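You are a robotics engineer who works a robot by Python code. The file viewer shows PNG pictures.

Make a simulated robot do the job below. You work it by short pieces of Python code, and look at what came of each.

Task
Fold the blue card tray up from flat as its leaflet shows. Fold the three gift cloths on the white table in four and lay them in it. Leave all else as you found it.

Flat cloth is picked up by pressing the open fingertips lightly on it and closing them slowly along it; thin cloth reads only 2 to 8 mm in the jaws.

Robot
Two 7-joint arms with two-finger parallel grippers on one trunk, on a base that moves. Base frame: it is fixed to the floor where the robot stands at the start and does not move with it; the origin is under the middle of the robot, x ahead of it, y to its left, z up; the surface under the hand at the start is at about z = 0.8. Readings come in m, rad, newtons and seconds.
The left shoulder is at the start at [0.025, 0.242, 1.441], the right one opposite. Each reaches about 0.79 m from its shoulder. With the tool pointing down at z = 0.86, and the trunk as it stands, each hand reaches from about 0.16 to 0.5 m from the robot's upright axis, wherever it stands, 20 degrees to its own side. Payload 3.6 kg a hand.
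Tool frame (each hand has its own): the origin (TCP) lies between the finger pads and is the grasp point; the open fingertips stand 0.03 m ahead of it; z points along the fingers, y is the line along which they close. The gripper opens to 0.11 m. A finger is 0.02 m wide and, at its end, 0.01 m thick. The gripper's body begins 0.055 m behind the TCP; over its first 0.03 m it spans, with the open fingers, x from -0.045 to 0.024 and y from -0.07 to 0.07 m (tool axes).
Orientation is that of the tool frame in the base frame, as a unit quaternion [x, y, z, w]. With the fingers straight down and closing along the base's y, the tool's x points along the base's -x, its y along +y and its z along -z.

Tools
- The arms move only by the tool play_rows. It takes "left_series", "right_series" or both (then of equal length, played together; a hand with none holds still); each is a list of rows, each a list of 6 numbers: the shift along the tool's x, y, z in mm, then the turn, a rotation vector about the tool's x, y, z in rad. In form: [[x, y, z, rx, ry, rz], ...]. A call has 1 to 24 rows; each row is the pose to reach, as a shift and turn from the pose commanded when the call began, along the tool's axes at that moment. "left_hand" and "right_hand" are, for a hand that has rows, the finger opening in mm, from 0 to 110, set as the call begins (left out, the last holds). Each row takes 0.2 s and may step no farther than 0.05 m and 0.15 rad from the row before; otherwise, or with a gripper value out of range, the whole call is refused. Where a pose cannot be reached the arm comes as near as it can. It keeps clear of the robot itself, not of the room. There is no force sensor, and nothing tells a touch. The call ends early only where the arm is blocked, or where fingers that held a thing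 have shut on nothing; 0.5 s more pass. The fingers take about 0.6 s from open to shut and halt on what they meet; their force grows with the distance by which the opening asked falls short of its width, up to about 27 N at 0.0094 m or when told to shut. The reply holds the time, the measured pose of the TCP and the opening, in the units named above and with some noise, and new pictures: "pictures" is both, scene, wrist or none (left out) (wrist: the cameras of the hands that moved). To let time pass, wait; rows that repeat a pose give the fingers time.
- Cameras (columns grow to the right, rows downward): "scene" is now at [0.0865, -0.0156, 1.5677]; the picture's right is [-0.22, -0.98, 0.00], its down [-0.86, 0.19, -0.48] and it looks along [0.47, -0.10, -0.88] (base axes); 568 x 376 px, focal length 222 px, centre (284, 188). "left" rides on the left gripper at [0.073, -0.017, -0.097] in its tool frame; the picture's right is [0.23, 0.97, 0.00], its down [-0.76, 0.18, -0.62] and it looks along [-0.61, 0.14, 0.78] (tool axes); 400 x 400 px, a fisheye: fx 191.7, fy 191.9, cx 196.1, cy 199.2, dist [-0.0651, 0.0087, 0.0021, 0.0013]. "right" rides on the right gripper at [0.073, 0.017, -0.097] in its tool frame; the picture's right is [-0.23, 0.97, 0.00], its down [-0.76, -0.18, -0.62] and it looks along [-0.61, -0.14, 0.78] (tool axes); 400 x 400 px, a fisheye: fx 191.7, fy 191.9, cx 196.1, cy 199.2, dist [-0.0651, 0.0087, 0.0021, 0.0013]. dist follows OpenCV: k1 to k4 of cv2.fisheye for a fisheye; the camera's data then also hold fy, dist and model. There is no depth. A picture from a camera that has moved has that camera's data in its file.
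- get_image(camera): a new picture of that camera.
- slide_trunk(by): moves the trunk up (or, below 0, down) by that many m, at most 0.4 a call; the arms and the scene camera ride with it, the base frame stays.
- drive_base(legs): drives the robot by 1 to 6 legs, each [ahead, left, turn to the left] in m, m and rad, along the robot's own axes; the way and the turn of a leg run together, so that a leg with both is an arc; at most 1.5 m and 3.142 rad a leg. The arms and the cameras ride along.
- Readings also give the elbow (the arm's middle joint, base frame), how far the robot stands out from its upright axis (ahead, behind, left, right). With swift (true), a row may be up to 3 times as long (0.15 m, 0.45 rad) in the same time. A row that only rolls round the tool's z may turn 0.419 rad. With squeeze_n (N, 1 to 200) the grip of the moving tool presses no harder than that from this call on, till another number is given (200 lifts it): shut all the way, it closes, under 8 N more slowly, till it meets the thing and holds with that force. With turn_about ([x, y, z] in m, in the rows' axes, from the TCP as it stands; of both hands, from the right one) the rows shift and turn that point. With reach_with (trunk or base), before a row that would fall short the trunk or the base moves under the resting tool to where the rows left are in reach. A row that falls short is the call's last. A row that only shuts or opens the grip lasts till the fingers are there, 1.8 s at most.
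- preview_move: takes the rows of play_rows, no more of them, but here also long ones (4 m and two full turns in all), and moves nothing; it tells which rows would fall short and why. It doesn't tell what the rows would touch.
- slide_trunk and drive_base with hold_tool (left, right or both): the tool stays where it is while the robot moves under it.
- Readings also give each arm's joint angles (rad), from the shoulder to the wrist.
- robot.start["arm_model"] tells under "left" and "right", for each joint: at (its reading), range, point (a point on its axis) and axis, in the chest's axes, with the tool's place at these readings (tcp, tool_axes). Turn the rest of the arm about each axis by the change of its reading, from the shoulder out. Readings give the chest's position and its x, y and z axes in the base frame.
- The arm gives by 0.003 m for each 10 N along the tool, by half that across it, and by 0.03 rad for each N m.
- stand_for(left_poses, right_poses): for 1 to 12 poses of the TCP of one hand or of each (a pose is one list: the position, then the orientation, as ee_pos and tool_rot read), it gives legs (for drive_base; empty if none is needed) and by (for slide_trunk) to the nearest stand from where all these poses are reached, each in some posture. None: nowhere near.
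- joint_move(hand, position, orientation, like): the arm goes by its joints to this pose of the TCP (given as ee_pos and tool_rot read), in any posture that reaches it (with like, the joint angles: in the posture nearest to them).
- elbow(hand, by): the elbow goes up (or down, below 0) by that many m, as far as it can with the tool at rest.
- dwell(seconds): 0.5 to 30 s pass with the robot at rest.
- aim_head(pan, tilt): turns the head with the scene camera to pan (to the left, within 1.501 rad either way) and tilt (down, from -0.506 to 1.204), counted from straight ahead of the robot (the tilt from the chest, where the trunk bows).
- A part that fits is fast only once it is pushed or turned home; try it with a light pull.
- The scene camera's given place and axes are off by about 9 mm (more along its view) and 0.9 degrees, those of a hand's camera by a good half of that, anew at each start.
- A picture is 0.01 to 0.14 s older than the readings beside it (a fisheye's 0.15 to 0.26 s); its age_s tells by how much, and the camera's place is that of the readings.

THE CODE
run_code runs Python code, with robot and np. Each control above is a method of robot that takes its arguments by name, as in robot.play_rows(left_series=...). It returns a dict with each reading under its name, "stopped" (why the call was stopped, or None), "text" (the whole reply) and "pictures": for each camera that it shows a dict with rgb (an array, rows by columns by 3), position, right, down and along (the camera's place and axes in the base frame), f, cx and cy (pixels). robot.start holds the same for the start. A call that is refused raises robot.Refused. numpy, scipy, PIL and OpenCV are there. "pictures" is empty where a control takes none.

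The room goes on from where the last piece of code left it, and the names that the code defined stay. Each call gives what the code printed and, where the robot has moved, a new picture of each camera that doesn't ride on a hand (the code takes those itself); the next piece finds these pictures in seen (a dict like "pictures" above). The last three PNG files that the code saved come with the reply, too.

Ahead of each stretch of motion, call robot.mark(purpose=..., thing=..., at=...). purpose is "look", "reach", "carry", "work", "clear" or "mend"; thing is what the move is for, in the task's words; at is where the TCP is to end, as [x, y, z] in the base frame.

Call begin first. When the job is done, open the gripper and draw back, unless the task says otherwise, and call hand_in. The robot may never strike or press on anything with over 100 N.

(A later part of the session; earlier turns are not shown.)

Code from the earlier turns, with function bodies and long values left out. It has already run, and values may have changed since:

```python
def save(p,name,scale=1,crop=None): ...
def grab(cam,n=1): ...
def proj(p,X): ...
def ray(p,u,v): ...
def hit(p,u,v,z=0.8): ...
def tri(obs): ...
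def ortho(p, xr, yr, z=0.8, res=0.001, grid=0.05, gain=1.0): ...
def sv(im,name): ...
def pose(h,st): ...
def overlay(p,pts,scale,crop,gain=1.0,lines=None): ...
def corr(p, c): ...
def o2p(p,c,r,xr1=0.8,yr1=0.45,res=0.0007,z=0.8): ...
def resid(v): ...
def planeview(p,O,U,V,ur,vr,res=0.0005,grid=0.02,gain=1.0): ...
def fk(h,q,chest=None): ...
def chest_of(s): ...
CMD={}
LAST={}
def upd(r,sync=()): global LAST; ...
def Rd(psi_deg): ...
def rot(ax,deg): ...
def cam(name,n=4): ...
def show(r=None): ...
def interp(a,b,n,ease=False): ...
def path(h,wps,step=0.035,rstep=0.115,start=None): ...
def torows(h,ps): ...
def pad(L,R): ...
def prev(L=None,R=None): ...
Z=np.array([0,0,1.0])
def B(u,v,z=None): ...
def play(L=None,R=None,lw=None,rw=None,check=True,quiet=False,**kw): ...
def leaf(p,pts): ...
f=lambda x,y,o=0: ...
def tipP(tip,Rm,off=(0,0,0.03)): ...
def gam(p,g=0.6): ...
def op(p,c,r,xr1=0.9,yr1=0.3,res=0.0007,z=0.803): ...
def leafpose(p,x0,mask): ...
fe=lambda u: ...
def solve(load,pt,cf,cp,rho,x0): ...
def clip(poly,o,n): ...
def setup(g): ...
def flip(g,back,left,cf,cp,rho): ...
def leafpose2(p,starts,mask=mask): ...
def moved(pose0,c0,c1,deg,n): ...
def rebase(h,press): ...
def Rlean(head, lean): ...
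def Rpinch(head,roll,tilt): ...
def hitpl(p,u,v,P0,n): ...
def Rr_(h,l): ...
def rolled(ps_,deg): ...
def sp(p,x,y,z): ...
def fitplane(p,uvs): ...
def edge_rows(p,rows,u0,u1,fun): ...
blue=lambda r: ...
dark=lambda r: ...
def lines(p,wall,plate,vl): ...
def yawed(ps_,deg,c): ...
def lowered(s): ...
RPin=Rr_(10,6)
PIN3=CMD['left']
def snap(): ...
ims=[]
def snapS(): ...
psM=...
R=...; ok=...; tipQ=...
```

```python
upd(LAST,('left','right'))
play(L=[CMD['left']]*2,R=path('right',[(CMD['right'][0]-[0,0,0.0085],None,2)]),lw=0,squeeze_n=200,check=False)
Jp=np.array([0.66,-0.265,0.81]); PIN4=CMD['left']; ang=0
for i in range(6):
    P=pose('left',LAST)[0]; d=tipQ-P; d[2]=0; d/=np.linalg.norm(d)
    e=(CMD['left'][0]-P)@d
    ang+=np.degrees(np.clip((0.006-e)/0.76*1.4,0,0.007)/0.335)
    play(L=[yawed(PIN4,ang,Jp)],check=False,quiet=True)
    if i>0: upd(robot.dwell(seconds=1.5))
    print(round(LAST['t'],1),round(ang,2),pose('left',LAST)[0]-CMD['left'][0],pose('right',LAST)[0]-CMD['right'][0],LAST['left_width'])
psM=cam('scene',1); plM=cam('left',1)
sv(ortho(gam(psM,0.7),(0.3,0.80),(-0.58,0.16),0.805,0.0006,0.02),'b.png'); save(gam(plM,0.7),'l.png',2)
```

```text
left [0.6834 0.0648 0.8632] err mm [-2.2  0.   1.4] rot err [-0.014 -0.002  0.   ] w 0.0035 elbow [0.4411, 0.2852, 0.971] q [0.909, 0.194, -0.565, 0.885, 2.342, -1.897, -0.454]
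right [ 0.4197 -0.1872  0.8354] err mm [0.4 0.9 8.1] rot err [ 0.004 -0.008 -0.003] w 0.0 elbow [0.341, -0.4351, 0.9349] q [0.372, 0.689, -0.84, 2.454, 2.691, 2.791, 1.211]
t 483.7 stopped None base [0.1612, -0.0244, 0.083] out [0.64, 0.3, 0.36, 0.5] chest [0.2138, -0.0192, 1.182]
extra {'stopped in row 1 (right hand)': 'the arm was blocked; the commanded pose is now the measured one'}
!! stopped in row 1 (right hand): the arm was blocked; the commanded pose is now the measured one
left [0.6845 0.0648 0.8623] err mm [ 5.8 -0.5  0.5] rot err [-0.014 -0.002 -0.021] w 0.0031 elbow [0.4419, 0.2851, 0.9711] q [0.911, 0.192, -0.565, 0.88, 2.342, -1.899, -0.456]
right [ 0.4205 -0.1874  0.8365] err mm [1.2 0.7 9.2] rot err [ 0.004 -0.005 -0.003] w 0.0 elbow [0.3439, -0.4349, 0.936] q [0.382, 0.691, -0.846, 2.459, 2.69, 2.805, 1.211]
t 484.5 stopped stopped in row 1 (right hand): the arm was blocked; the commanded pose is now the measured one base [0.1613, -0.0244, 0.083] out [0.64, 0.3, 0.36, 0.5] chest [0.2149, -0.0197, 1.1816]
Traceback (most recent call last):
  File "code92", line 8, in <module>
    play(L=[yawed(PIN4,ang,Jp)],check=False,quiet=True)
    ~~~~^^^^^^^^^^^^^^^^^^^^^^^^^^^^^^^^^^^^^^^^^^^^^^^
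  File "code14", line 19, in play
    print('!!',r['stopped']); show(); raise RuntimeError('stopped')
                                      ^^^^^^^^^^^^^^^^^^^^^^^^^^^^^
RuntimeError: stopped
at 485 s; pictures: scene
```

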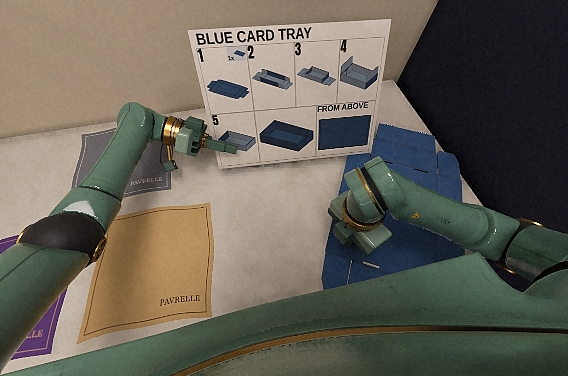

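```python
upd(LAST,('left','right'))
play(L=[CMD['left']],R=path('right',[(CMD['right'][0]-[0,0,0.0055],None,1)]),check=False,quiet=True)
PIN4=CMD['left']; ang=0
try:
  for i in range(8):
    P=pose('left',LAST)[0]; d=tipQ-P; d[2]=0; d/=np.linalg.norm(d)
    e=(CMD['left'][0]-P)@d
    ang+=np.degrees(np.clip((0.0055-e)/0.76*1.0,0,0.0045)/0.335)
    play(L=[yawed(PIN4,ang,Jp)],check=False,quiet=True)
    if i>1: upd(robot.dwell(seconds=1.0))
    print(round(LAST['t'],1),round(ang,2),pose('left',LAST)[0]-CMD['left'][0],pose('right',LAST)[0]-CMD['right'][0],LAST['left_width'])
except RuntimeError as ex: print(ex)
psM=cam('scene',1); plM=cam('left',1)
sv(ortho(gam(psM,0.7),(0.3,0.80),(-0.58,0.16),0.805,0.0006,0.02),'b.png'); save(gam(plM,0.7),'l.png',2)
```

```text
extra {'stopped in row 1 (right hand)': 'the arm was blocked; the commanded pose is now the measured one'}
!! stopped in row 1 (right hand): the arm was blocked; the commanded pose is now the measured one
left [0.6835 0.0646 0.8632] err mm [-1.  -0.2  0.9] rot err [-0.004  0.006  0.   ] w 0.0032 elbow [0.441, 0.285, 0.971] q [0.909, 0.194, -0.567, 0.883, 2.349, -1.901, -0.447]
right [ 0.4218 -0.1866  0.8359] err mm [1.3 0.8 4.9] rot err [ 0.003 -0.007 -0.002] w 0.0 elbow [0.343, -0.4339, 0.9352] q [0.379, 0.688, -0.841, 2.456, 2.686, 2.798, 1.21]
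t 488.9 stopped stopped in row 1 (right hand): the arm was blocked; the commanded pose is now the measured one base [0.1612, -0.0244, 0.083] out [0.64, 0.3, 0.36, 0.5] chest [0.2147, -0.0197, 1.1818]
Traceback (most recent call last):
  File "code93", line 2, in <module>
    play(L=[CMD['left']],R=path('right',[(CMD['right'][0]-[0,0,0.0055],None,1)]),check=False,quiet=True)
    ~~~~^^^^^^^^^^^^^^^^^^^^^^^^^^^^^^^^^^^^^^^^^^^^^^^^^^^^^^^^^^^^^^^^^^^^^^^^^^^^^^^^^^^^^^^^^^^^^^^^
  File "code14", line 19, in play
    print('!!',r['stopped']); show(); raise RuntimeError('stopped')
                                      ^^^^^^^^^^^^^^^^^^^^^^^^^^^^^
RuntimeError: stopped
at 489 s; pictures: scene
```

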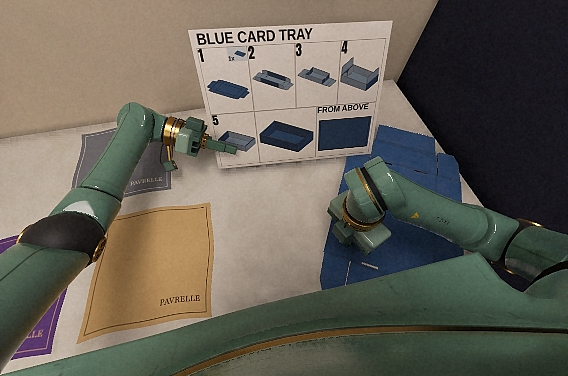

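```python
upd(LAST,('left','right'))
robot.mark(purpose='mend',thing='leaflet stand',at=[0.70,0.065,0.893])
PIN5=CMD['left']; cRear=np.array([0.84,0.0,0.802]); axp=rot(Z,-1)@np.array([0,1.,0])
def pitched(ps_,deg): Q=rot(axp,deg); return (cRear+Q@(ps_[0]-cRear),Q@ps_[1])
R=path('right',[(CMD['right'][0]+[0,0,0.03],None),([0.50,-0.36,0.90],RPin),([0.605,-0.345,0.91],RPin)],step=0.045)
for dg in (12,9,6):
    L=[PIN5]+[pitched(PIN5,dg*(i+1)/6) for i in range(6)]
    t=prev(L,R)
    if t.startswith('every'): break
print(dg,t[:200])
play(L=L,R=R,check=False,lw=0)
ims=[]; 
for i in range(3):
    if i: upd(robot.dwell(seconds=2.5))
    psM=cam('scene',1); ims.append(ortho(gam(psM,0.7),(0.3,0.80),(-0.50,-0.1),0.815,0.0009,0.02)); print(LAST['t'])
sv(np.hstack(ims),'b.png'); prM=cam('right',1); save(gam(prM,0.6),'r.png',3); save(gam(cam('left',1),0.7),'l.png',2)
```

```text
6 right hand would fall short: row 2, 3, 4, 5, 6 (row 2: joint 4, 6 at its end (1 is at the shoulder); short by 0.038 m and 0.07 rad; another posture of the arm reaches the last pose; with reach_with th
extra {'right hand out of reach, approached as far as the arm can': 'row 2 (row 2: joint 4, 6 at its end (1 is at the shoulder); short by 0.038 m and 0.07 rad)'}
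left [0.6841 0.0645 0.8649] err mm [ -6.7   0.  -14.4] rot err [ 0.005 -0.096 -0.006] w 0.003 elbow [0.4419, 0.2849, 0.9729] q [0.916, 0.194, -0.571, 0.883, 2.353, -1.909, -0.433]
right [ 0.4229 -0.1868  0.8648] err mm [-182.1  158.2  -45.2] rot err [-0.067  0.22   0.257] w 0.0 elbow [0.3721, -0.4389, 0.952] q [0.513, 0.719, -0.892, 2.512, 2.747, 2.892, 1.248]
t 490.2 stopped None base [0.1612, -0.0244, 0.083] out [0.65, 0.3, 0.36, 0.5] chest [0.215, -0.0198, 1.1818]
490.2
493.0
495.7
at 497 s; pictures: scene, b.png, r.png, l.png
```

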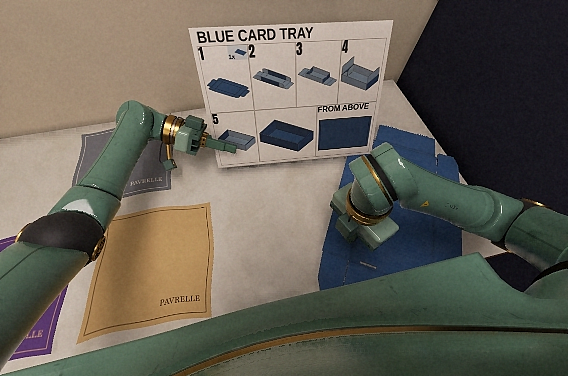

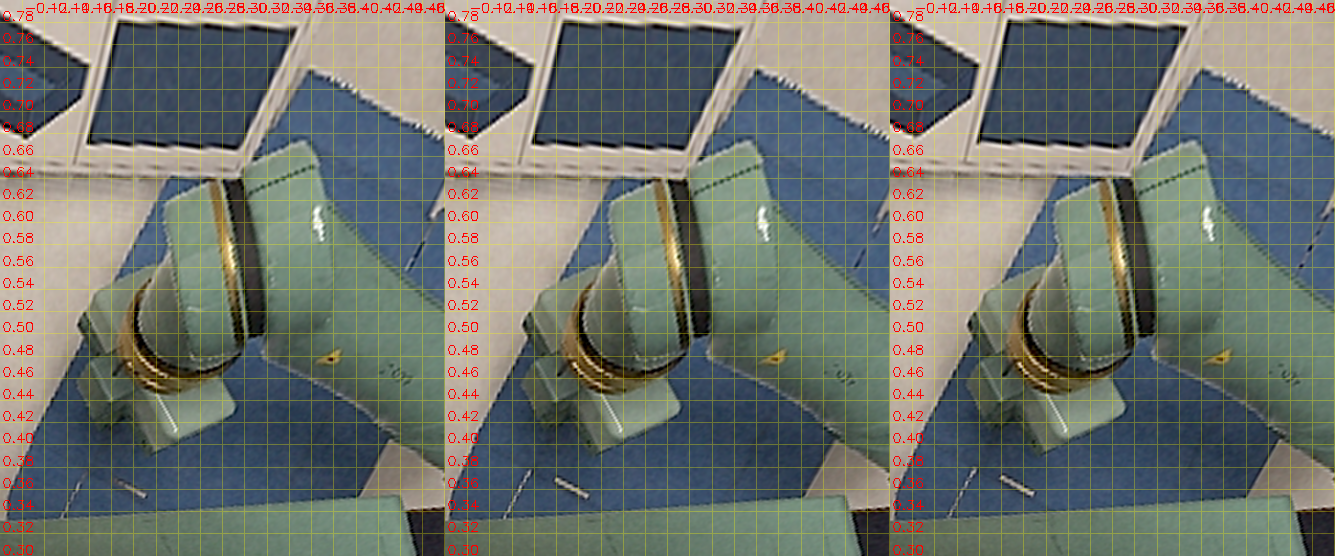

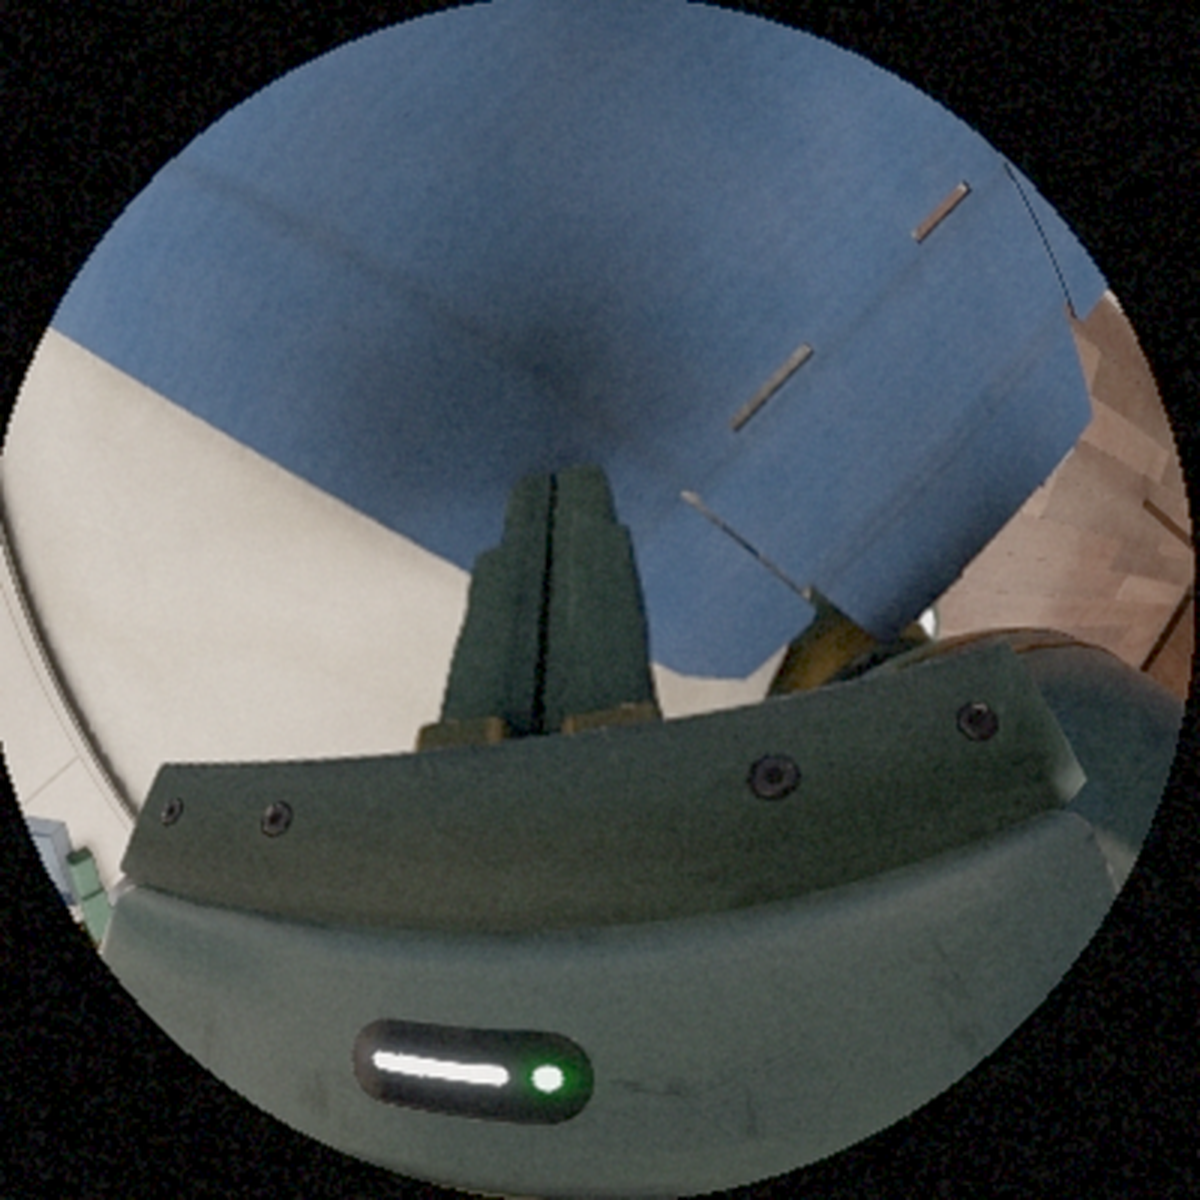

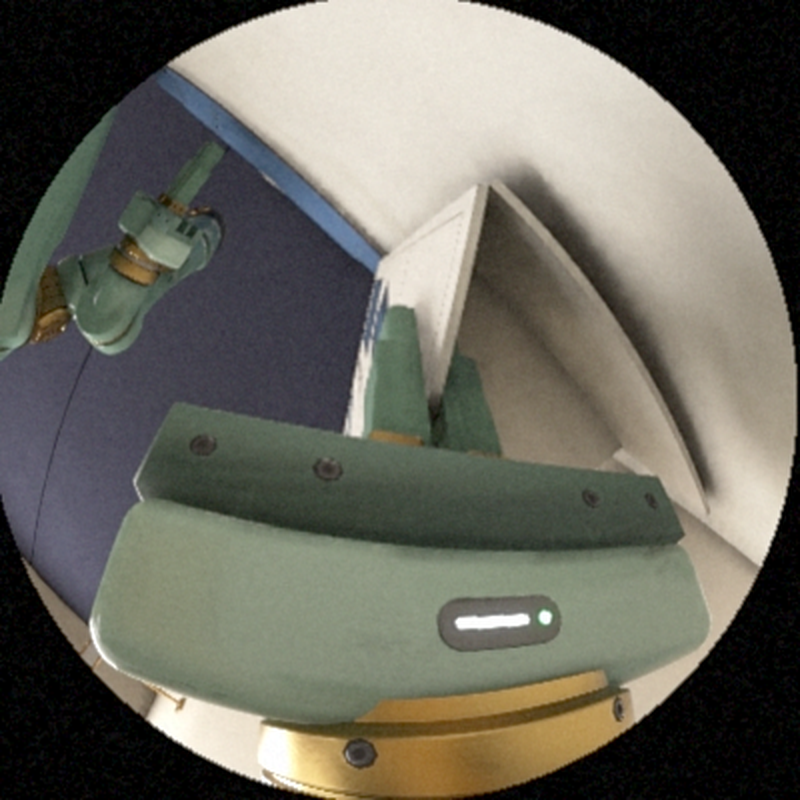

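```python
upd(LAST,('left','right'))
robot.mark(purpose='look',thing='card tray wedged in the leaflet stand',at=[0.585,-0.345,0.875])
R=path('right',[([0.49,-0.20,0.868],None),([0.555,-0.30,0.875],RPin),([0.585,-0.345,0.875],RPin)],step=0.04)
play(R=R)
ims=[]
for i in range(3):
    if i: upd(robot.dwell(seconds=2.5))
    p=cam('right',1); ims.append(ortho(gam(p,0.6),(0.58,0.76),(-0.40,-0.22),0.804,0.0004,0.01)); print(LAST['t'])
psM=cam('scene',1)
sv(np.hstack(ims),'a.png')
sv(ortho(gam(psM,0.7),(0.3,0.80),(-0.58,0.16),0.805,0.0006,0.02),'b.png')
```

```text
left [0.6851 0.0641 0.8657] err mm [ 0.  -0.7 -0.3] rot err [0. 0. 0.] w 0.003 elbow [0.443, 0.285, 0.9731] q [0.92, 0.192, -0.572, 0.876, 2.353, -1.908, -0.431]
right [ 0.5846 -0.3458  0.8757] err mm [-0.4 -0.8  0.7] rot err [ 0.002 -0.     0.003] w 0.0 elbow [0.323, -0.4561, 0.9451] q [0.26, 0.703, -0.024, 2.124, 2.883, 2.58, 0.827]
t 499.6 stopped None base [0.1612, -0.0244, 0.083] out [0.65, 0.3, 0.36, 0.52] chest [0.2148, -0.0198, 1.1818]
499.6
502.3
505.0
at 505 s; pictures: scene, a.png, b.png
```

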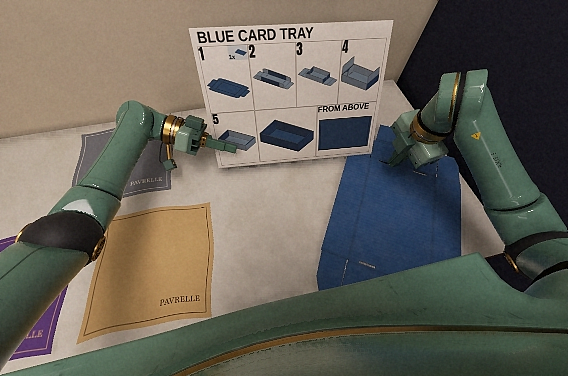

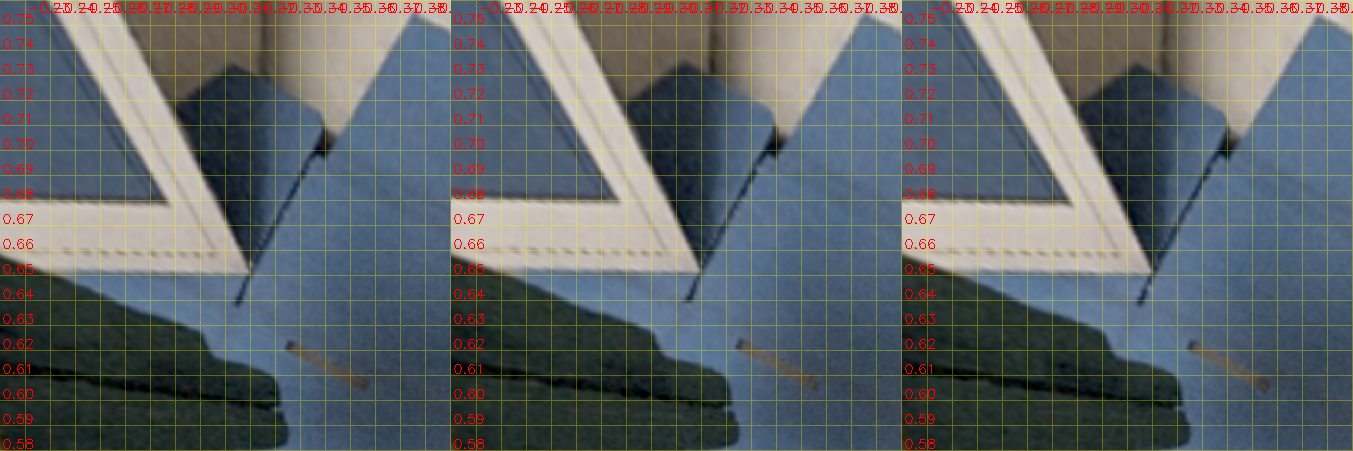

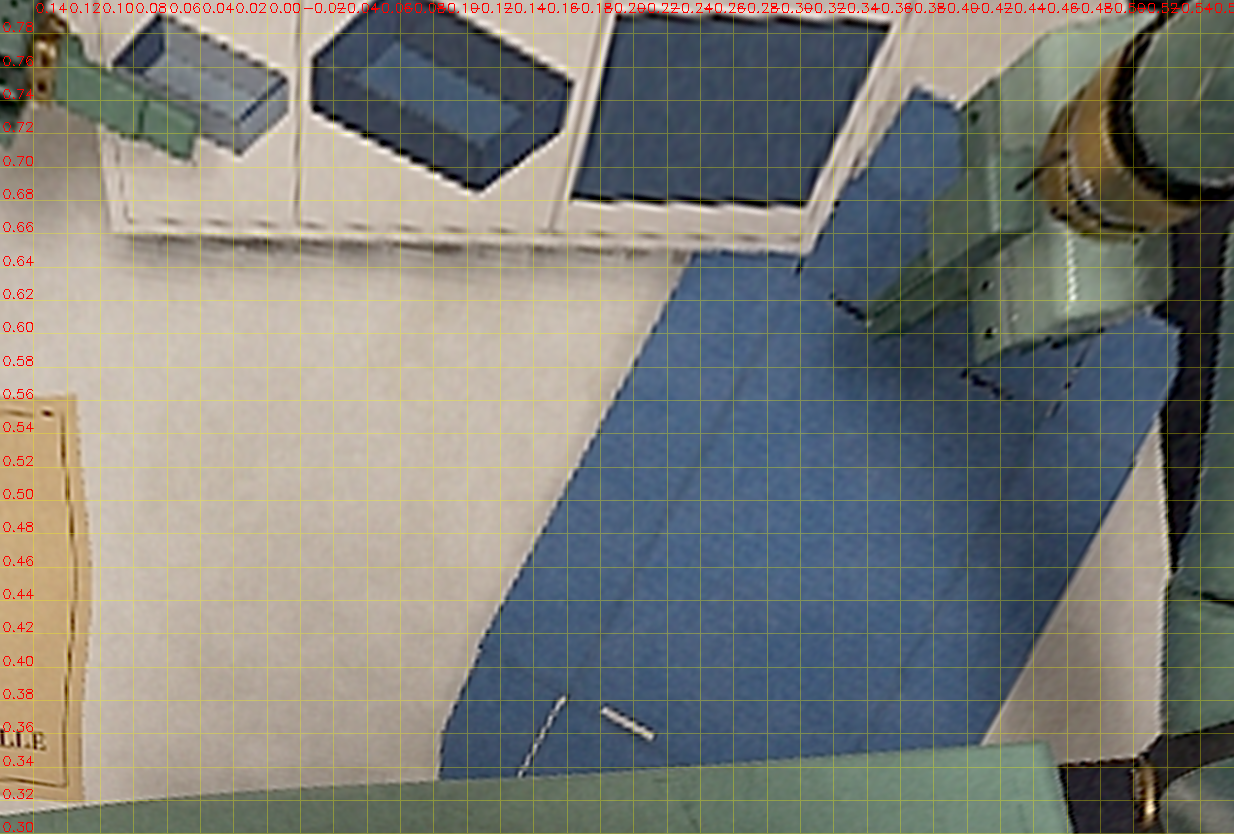

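```python
robot.mark(purpose='mend',thing='card tray wedged in the leaflet stand',at=[0.683,-0.372,0.835])
RP2=rot([1,0,0],12)@Rr_(5,6)
print(RP2[:,2])
tipQ=np.array([0.685,-0.366,0.803]); T=tipP(tipQ,RP2)
play(R=path('right',[([0.63,-0.375,0.87],RP2),(T+[0,0,0.015],RP2),(T-[0,0,0.006],RP2,3)]))
PIN6=CMD['left']; dy=0.006
play(L=path('left',[(PIN6[0]+[0,dy,0],None,3)]),check=False,quiet=True)
PIC=[]
for i in range(7):
    e=(CMD['left'][0]-pose('left',LAST)[0])[1]
    st_=np.clip((0.009-e)*1.3,0,0.005)
    if st_>0.0007:
        dy+=st_; play(L=path('left',[(PIN6[0]+[0,dy,0],None,2)]),check=False,quiet=True)
    upd(robot.dwell(seconds=2 if i<2 else 20))
    print(round(LAST['t'],1),round(dy*1000,1),pose('left',LAST)[0]-CMD['left'][0],pose('right',LAST)[0]-CMD['right'][0],LAST['left_width'])
    if i in(1,4,6): PIC.append(cam('right',6))
sv(np.hstack([ortho(gam(p,0.6),(0.60,0.76),(-0.38,-0.27),0.806,0.00025,0.01) for p in PIC]),'a.png')
```

```text
[ 0.1041  0.2157 -0.9709]
left [0.684  0.0651 0.8651] err mm [-1.1  0.3 -0.9] rot err [-0.005 -0.001  0.005] w 0.003 elbow [0.442, 0.285, 0.9731] q [0.915, 0.192, -0.569, 0.876, 2.349, -1.901, -0.436]
right [ 0.6815 -0.3733  0.8368] err mm [-0.4 -0.8 10.7] rot err [ 0.    -0.004  0.002] w 0.0 elbow [0.3961, -0.36, 0.9199] q [0.536, 0.344, 0.244, 1.571, 2.625, 2.532, 0.407]
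t 507.4 stopped None base [0.1613, -0.0244, 0.083] out [0.64, 0.3, 0.36, 0.51] chest [0.2133, -0.0192, 1.1822]
511.6 11.0 [-0.0015 -0.0039 -0.0007] [0.0003 0.0023 0.0107] 0.003
514.4 16.0 [-0.0019 -0.0047 -0.001 ] [0.0004 0.0037 0.0108] 0.0029
535.7 21.0 [-0.0008  0.0002 -0.0006] [0.0004 0.0003 0.0107] 0.003
556.6 26.0 [-0.0007  0.0011 -0.0002] [ 0.0005 -0.0015  0.0107] 0.0029
577.6 31.0 [-0.0003  0.0008 -0.0002] [ 0.0007 -0.0012  0.0107] 0.003
599.2 36.0 [-0.0005  0.      0.0003] [ 0.0008 -0.001   0.0107] 0.003
620.2 41.0 [-0.0005 -0.0004  0.0001] [ 0.0003 -0.0003  0.0107] 0.003
at 621 s; pictures: scene, a.png
```

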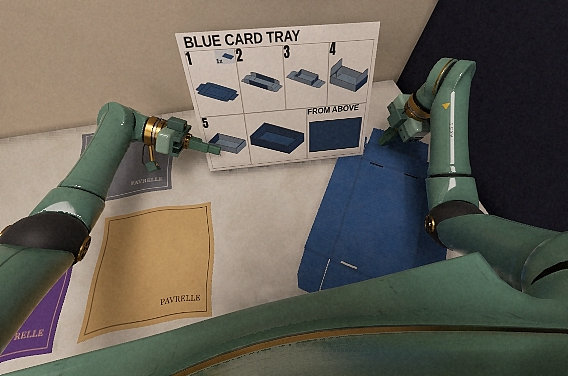

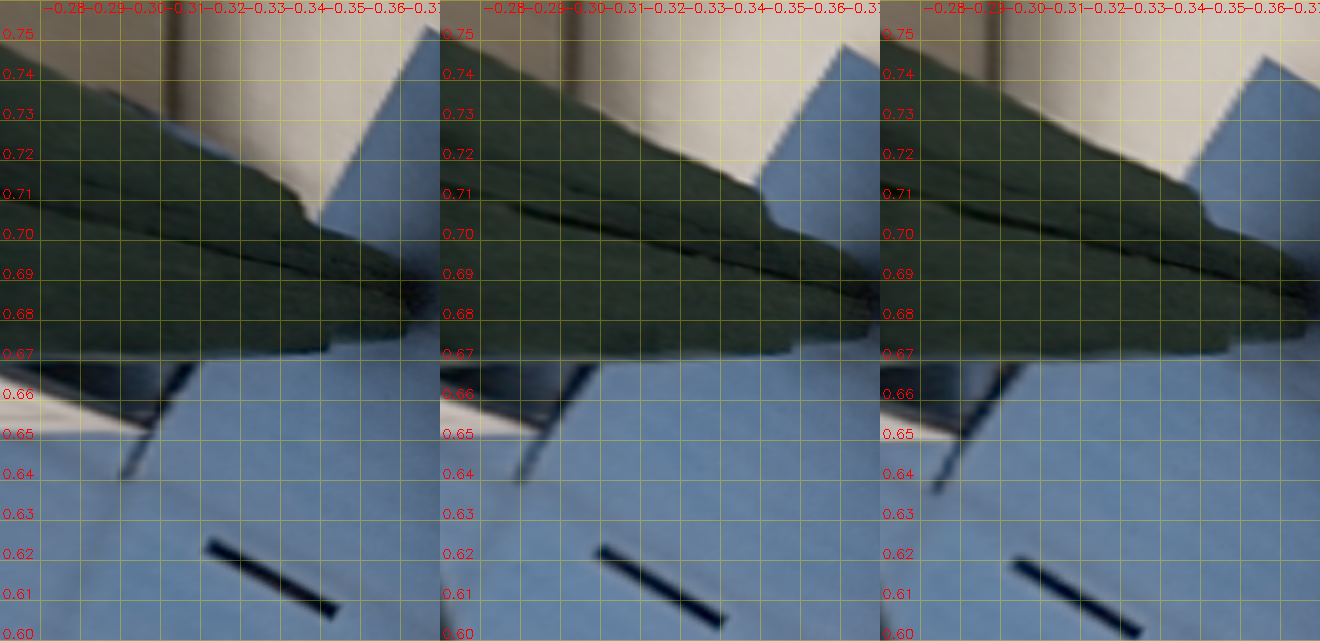

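```python
t0=robot.get_image(camera='right')
print({k:v for k,v in t0.items() if k not in('pictures',)}.keys(), t0.get('t'))
psM=cam('scene',6)
x=leafpose2(psM,[[-0.02,0.015,0,0,0.01,-0.11]])
sv(ortho(gam(psM,0.7),(0.3,0.80),(-0.58,0.16),0.805,0.0006,0.02),'b.png')
p=cam('right',8); save(gam(p,0.55),'r.png',7,(150,130,300,240))
t1=robot.get_image(camera='right'); print(t1.get('t'))
```

```text
dict_keys(['stopped', 'text', 'taken']) None
corner shift [-15.5754  14.6812   0.4572] ang [-0.5456  0.1612 -4.0789] centre shift [-0.6682 11.5788  0.4907] fit 6.328211526946169
None
at 627 s; pictures: b.png, r.png
```

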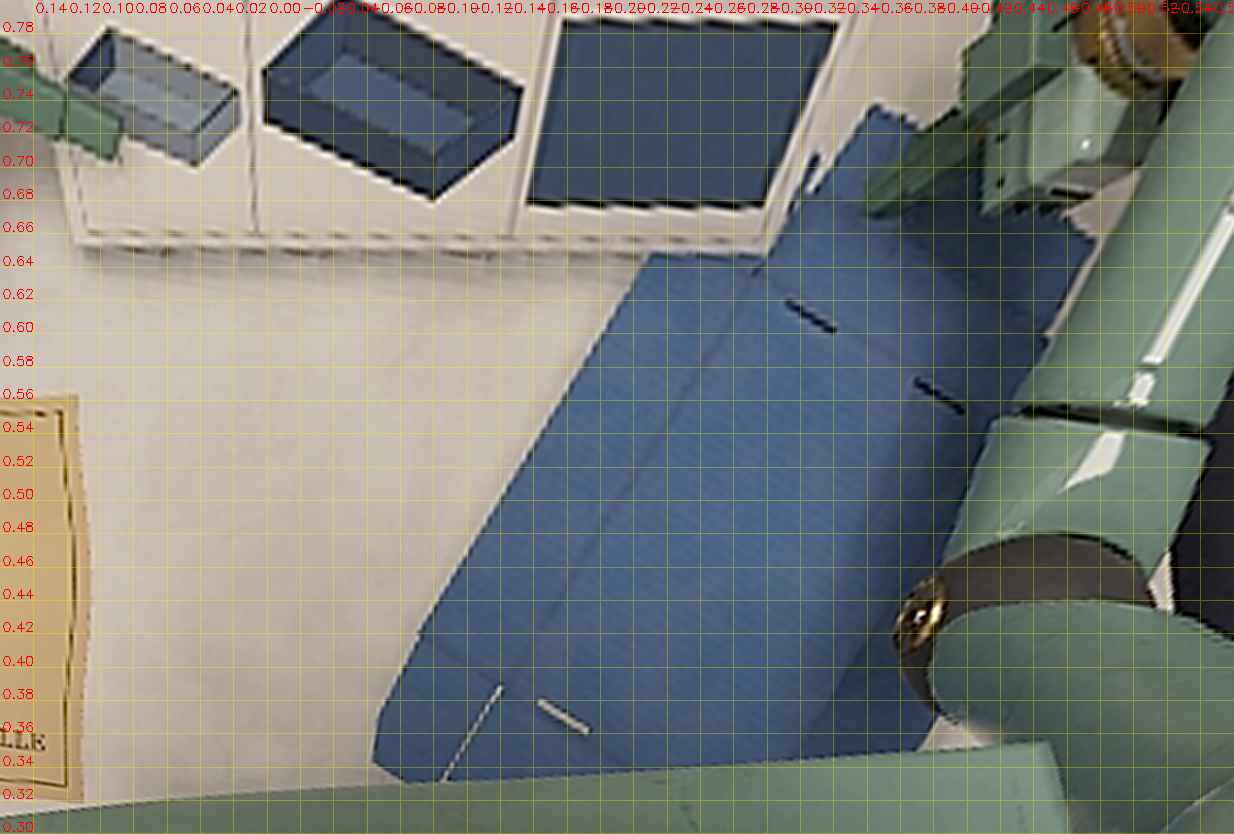

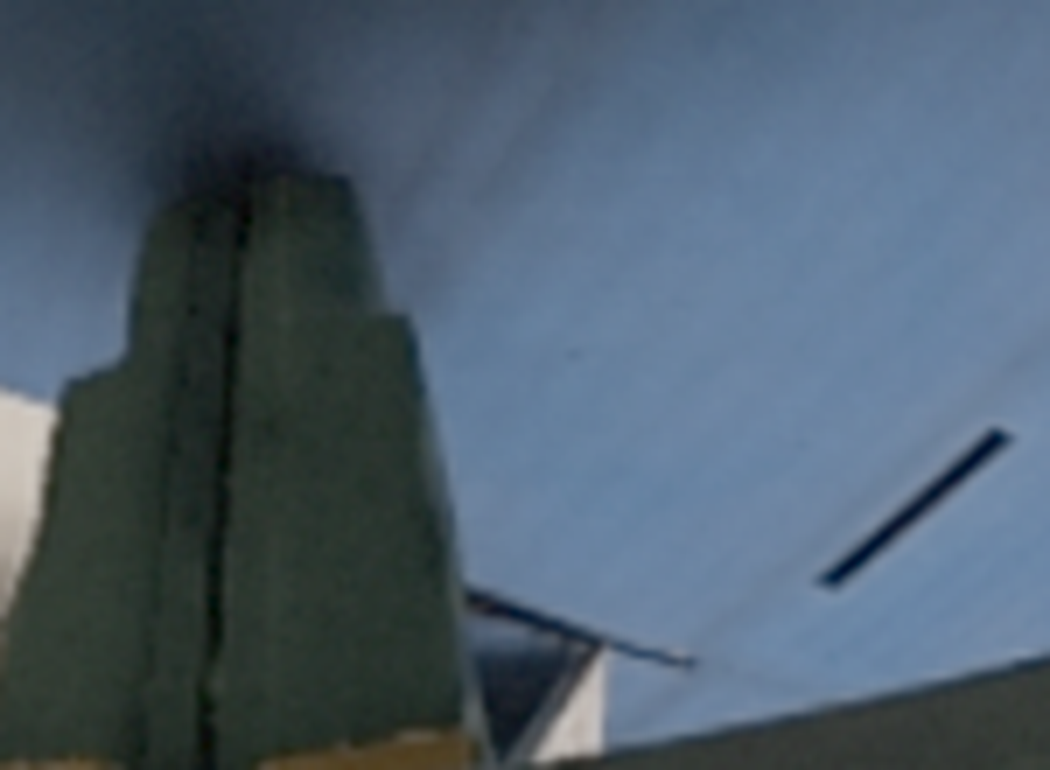

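```python
robot.mark(purpose='mend',thing='card tray wedged in the leaflet stand',at=[0.505,-0.195,0.837])
def uvax(h): h=np.radians(h); return np.array([np.sin(h),-np.cos(h),0]),np.array([np.cos(h),np.sin(h),0])
eu,ev=uvax(59); Cc=np.array([0.527,-0.155,0]); RPU=Rr_(59,-4)
T0=Cc-0.050*ev+0.010*ev+0.002*ev; T0[2]=0.8365
R=path('right',[([0.675,-0.375,0.862],RP2),([0.58,-0.28,0.875],Rr_(35,0)),(T0+[0,0,0.025],RPU)],step=0.04)
Bp=np.array([0.651,-0.298,0.805])
R2=path('right',[(T0,RPU)],start=R[-1])+[yawed((T0,RPU),a,Bp) for a in (5,10,15,20)]
t=prev(R=R+R2); print(t[:300])
if t.startswith('every'):
    play(R=R,rw=100,check=False)
    prN=cam('right',1); psM=cam('scene',1)
    sv(ortho(gam(prN,0.6),(0.42,0.66),(-0.32,-0.08),0.804,0.0003,0.02),'a.png')
    sv(ortho(gam(psM,0.7),(0.3,0.80),(-0.58,0.16),0.805,0.0006,0.02),'b.png')
```

```text
every row is in reach
extra {'stopped in row 8 (right hand)': 'the arm was blocked; the commanded pose is now the measured one'}
!! stopped in row 8 (right hand): the arm was blocked; the commanded pose is now the measured one
left [0.6812 0.1185 0.8689] err mm [-3.9 12.7  2.9] rot err [-0.061  0.013 -0.07 ] w 0.0032 elbow [0.4541, 0.2992, 0.9909] q [0.984, 0.236, -0.56, 0.698, 2.566, -2.162, -0.445]
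right [ 0.5808 -0.2902  0.8746] err mm [  73.4 -102.6   13.1] rot err [ 0.007 -0.084 -0.488] w 0.1 elbow [0.364, -0.44, 0.9479] q [0.438, 0.675, -0.312, 2.126, 2.59, 2.897, 0.4]
t 628.8 stopped stopped in row 8 (right hand): the arm was blocked; the commanded pose is now the measured one base [0.1613, -0.0244, 0.083] out [0.66, 0.3, 0.37, 0.51] chest [0.2149, -0.0202, 1.1819]
Traceback (most recent call last):
  File "code98", line 10, in <module>
    play(R=R,rw=100,check=False)
    ~~~~^^^^^^^^^^^^^^^^^^^^^^^^
  File "code14", line 19, in play
    print('!!',r['stopped']); show(); raise RuntimeError('stopped')
                                      ^^^^^^^^^^^^^^^^^^^^^^^^^^^^^
RuntimeError: stopped
at 629 s; pictures: scene
```

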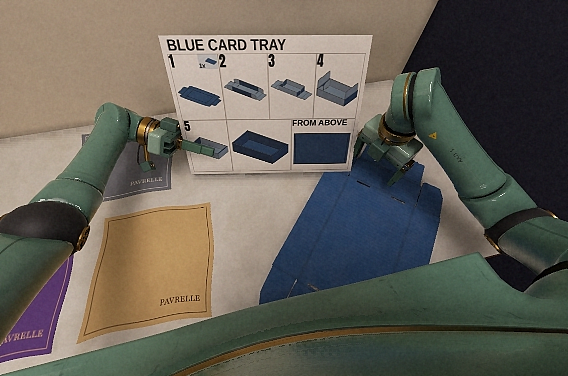

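```python
upd(LAST,('left','right'))
psM=cam('scene',3); prN=cam('right',2); plM=cam('left',2)
x=leafpose2(psM,[[-0.03,0.045,0,0,0.0,-0.15],[-0.04,0.04,0,0,0.0,-0.1]])
sv(ortho(gam(psM,0.7),(0.3,0.80),(-0.54,0.20),0.805,0.0006,0.02),'b.png')
save(gam(prN,0.6),'r.png',3); save(gam(plM,0.7),'l.png',2)
```

```text
corner shift [-62.6191  64.4258   0.9958] ang [ -0.829    0.1204 -10.4948] centre shift [-24.8197  54.3225   0.4266] fit 7.134009991250039
at 632 s; pictures: b.png, r.png, l.png
```

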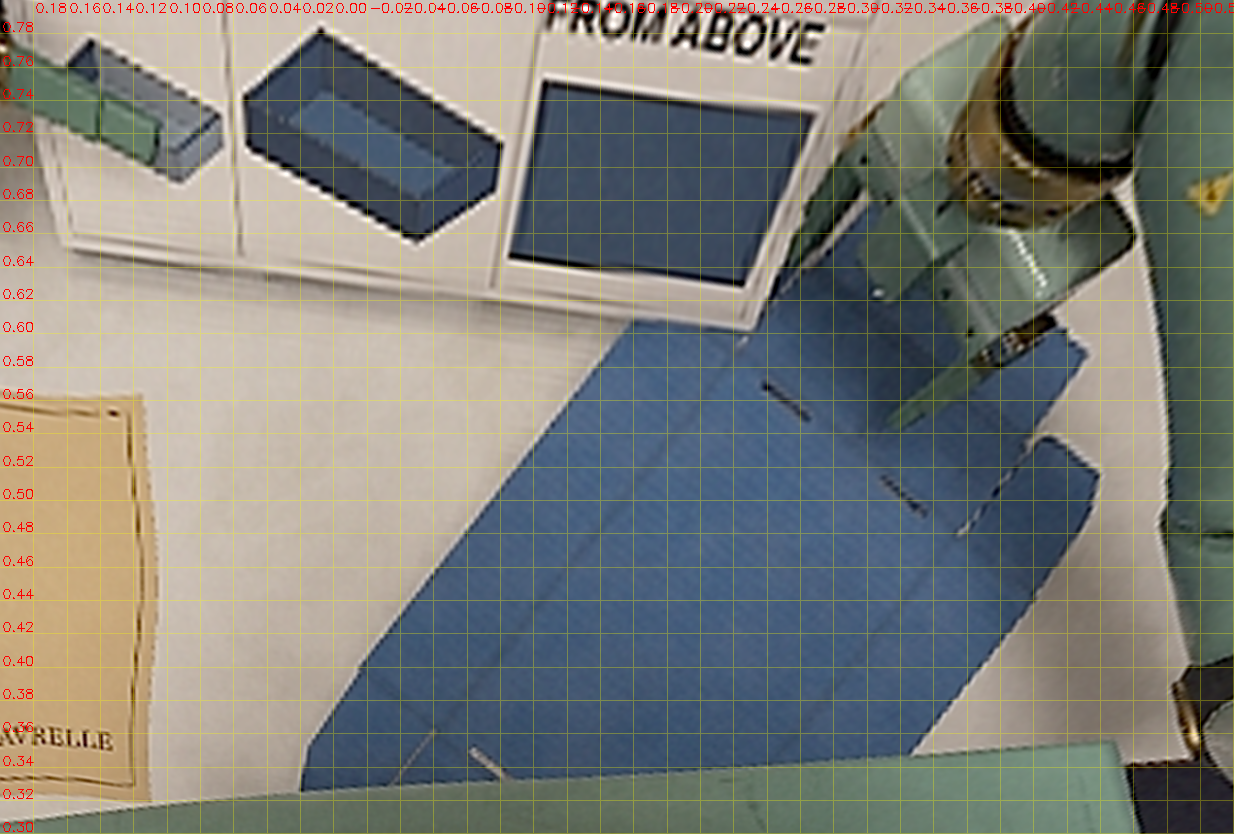

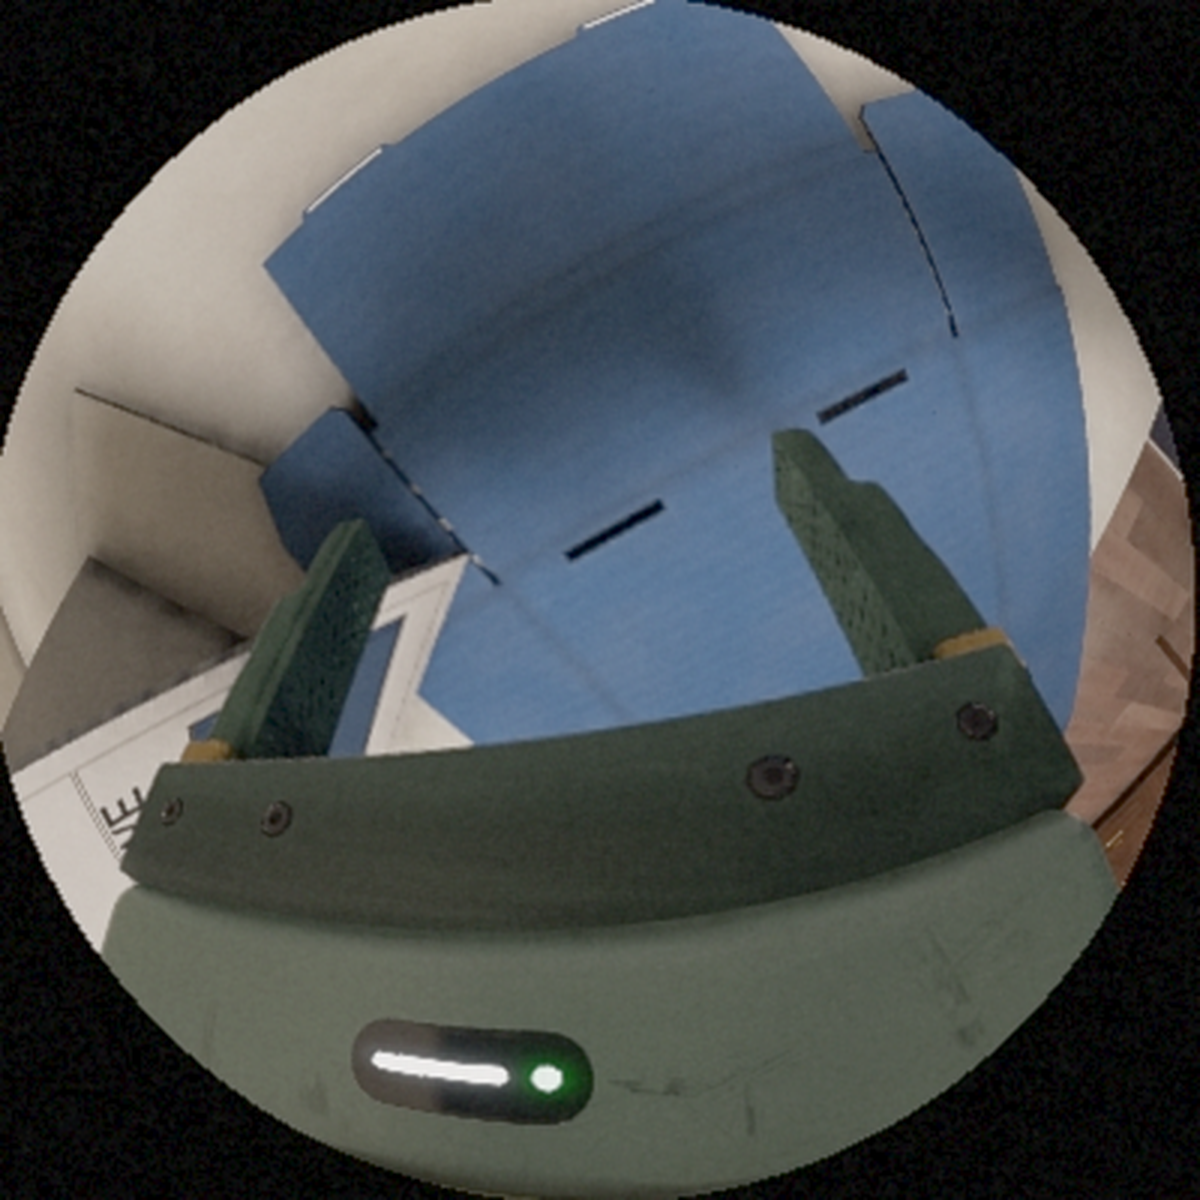

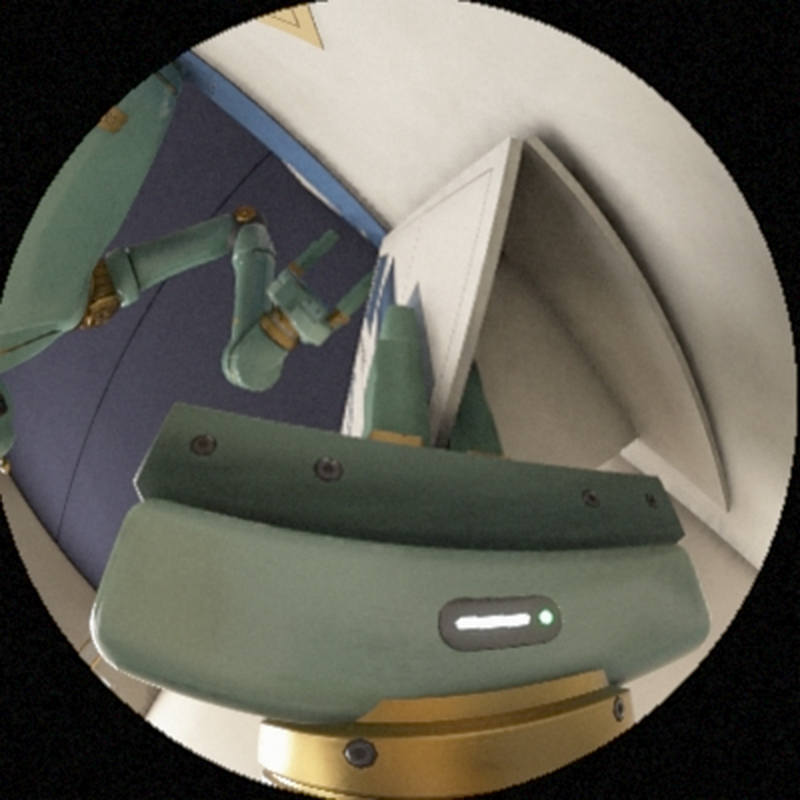

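```python
robot.mark(purpose='mend',thing='leaflet stand',at=[0.663,0.062,0.866])
R=path('right',[([0.582,-0.335,0.877],Rr_(25,3),2),([0.565,-0.395,0.885],RPin,3)])
P0,R0_=CMD['left']
L=[CMD['left']]*3+path('left',[([0.663,0.062,0.8665],rot(Z,12)@R0_,12)])
play(L=L,R=R,lw=0,rw=0)
r=robot.slide_trunk(by=0.05,hold_tool='both'); upd(r); print(r['stopped']); show()
psM=cam('scene',3); prN=cam('right',2)
x=leafpose2(psM,[[0,0.0,0,0,0.0,0],[-0.02,0.0,0,0,0.0,-0.05]])
sv(ortho(gam(psM,0.7),(0.3,0.80),(-0.58,0.16),0.805,0.0006,0.02),'b.png')
save(gam(prN,0.6),'r.png',3)
```

```text
left [0.6669 0.0609 0.8643] err mm [ 3.9 -1.1 -2.2] rot err [ 0.022 -0.009  0.025] w 0.0029 elbow [0.3958, 0.3041, 0.9371] q [0.726, 0.26, -0.501, 1.185, 2.224, -1.674, -0.389]
right [ 0.5663 -0.3927  0.8845] err mm [ 1.3  2.3 -0.5] rot err [0.011 0.002 0.022] w 0.0 elbow [0.2991, -0.446, 0.932] q [0.166, 0.632, 0.23, 2.131, 2.632, 2.834, 0.375]
t 636.1 stopped None base [0.1612, -0.0244, 0.083] out [0.6, 0.3, 0.38, 0.5] chest [0.2143, -0.02, 1.1822]
None
left [0.6659 0.0608 0.8627] err mm [ 2.9 -1.2 -3.8] rot err [ 0.028 -0.009  0.025] w 0.003 elbow [0.4, 0.276, 0.9941] q [0.738, 0.169, -0.478, 0.874, 2.206, -1.712, -0.592]
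right [ 0.5662 -0.3926  0.8843] err mm [ 1.2  2.4 -0.7] rot err [0.011 0.002 0.022] w 0.0 elbow [0.2832, -0.4049, 0.955] q [0.129, 0.471, 0.236, 2.005, 2.618, 2.609, 0.394]
t 637.6 stopped None base [0.1612, -0.0244, 0.083] out [0.6, 0.3, 0.35, 0.5] chest [0.1995, -0.0208, 1.2312]
corner shift [20.0137 -2.4846  1.4163] ang [-0.6789 -0.2152  4.1339] centre shift [ 4.7121 -0.4336  0.1259] fit 7.227828607486472
at 638 s; pictures: scene, b.png, r.png
```

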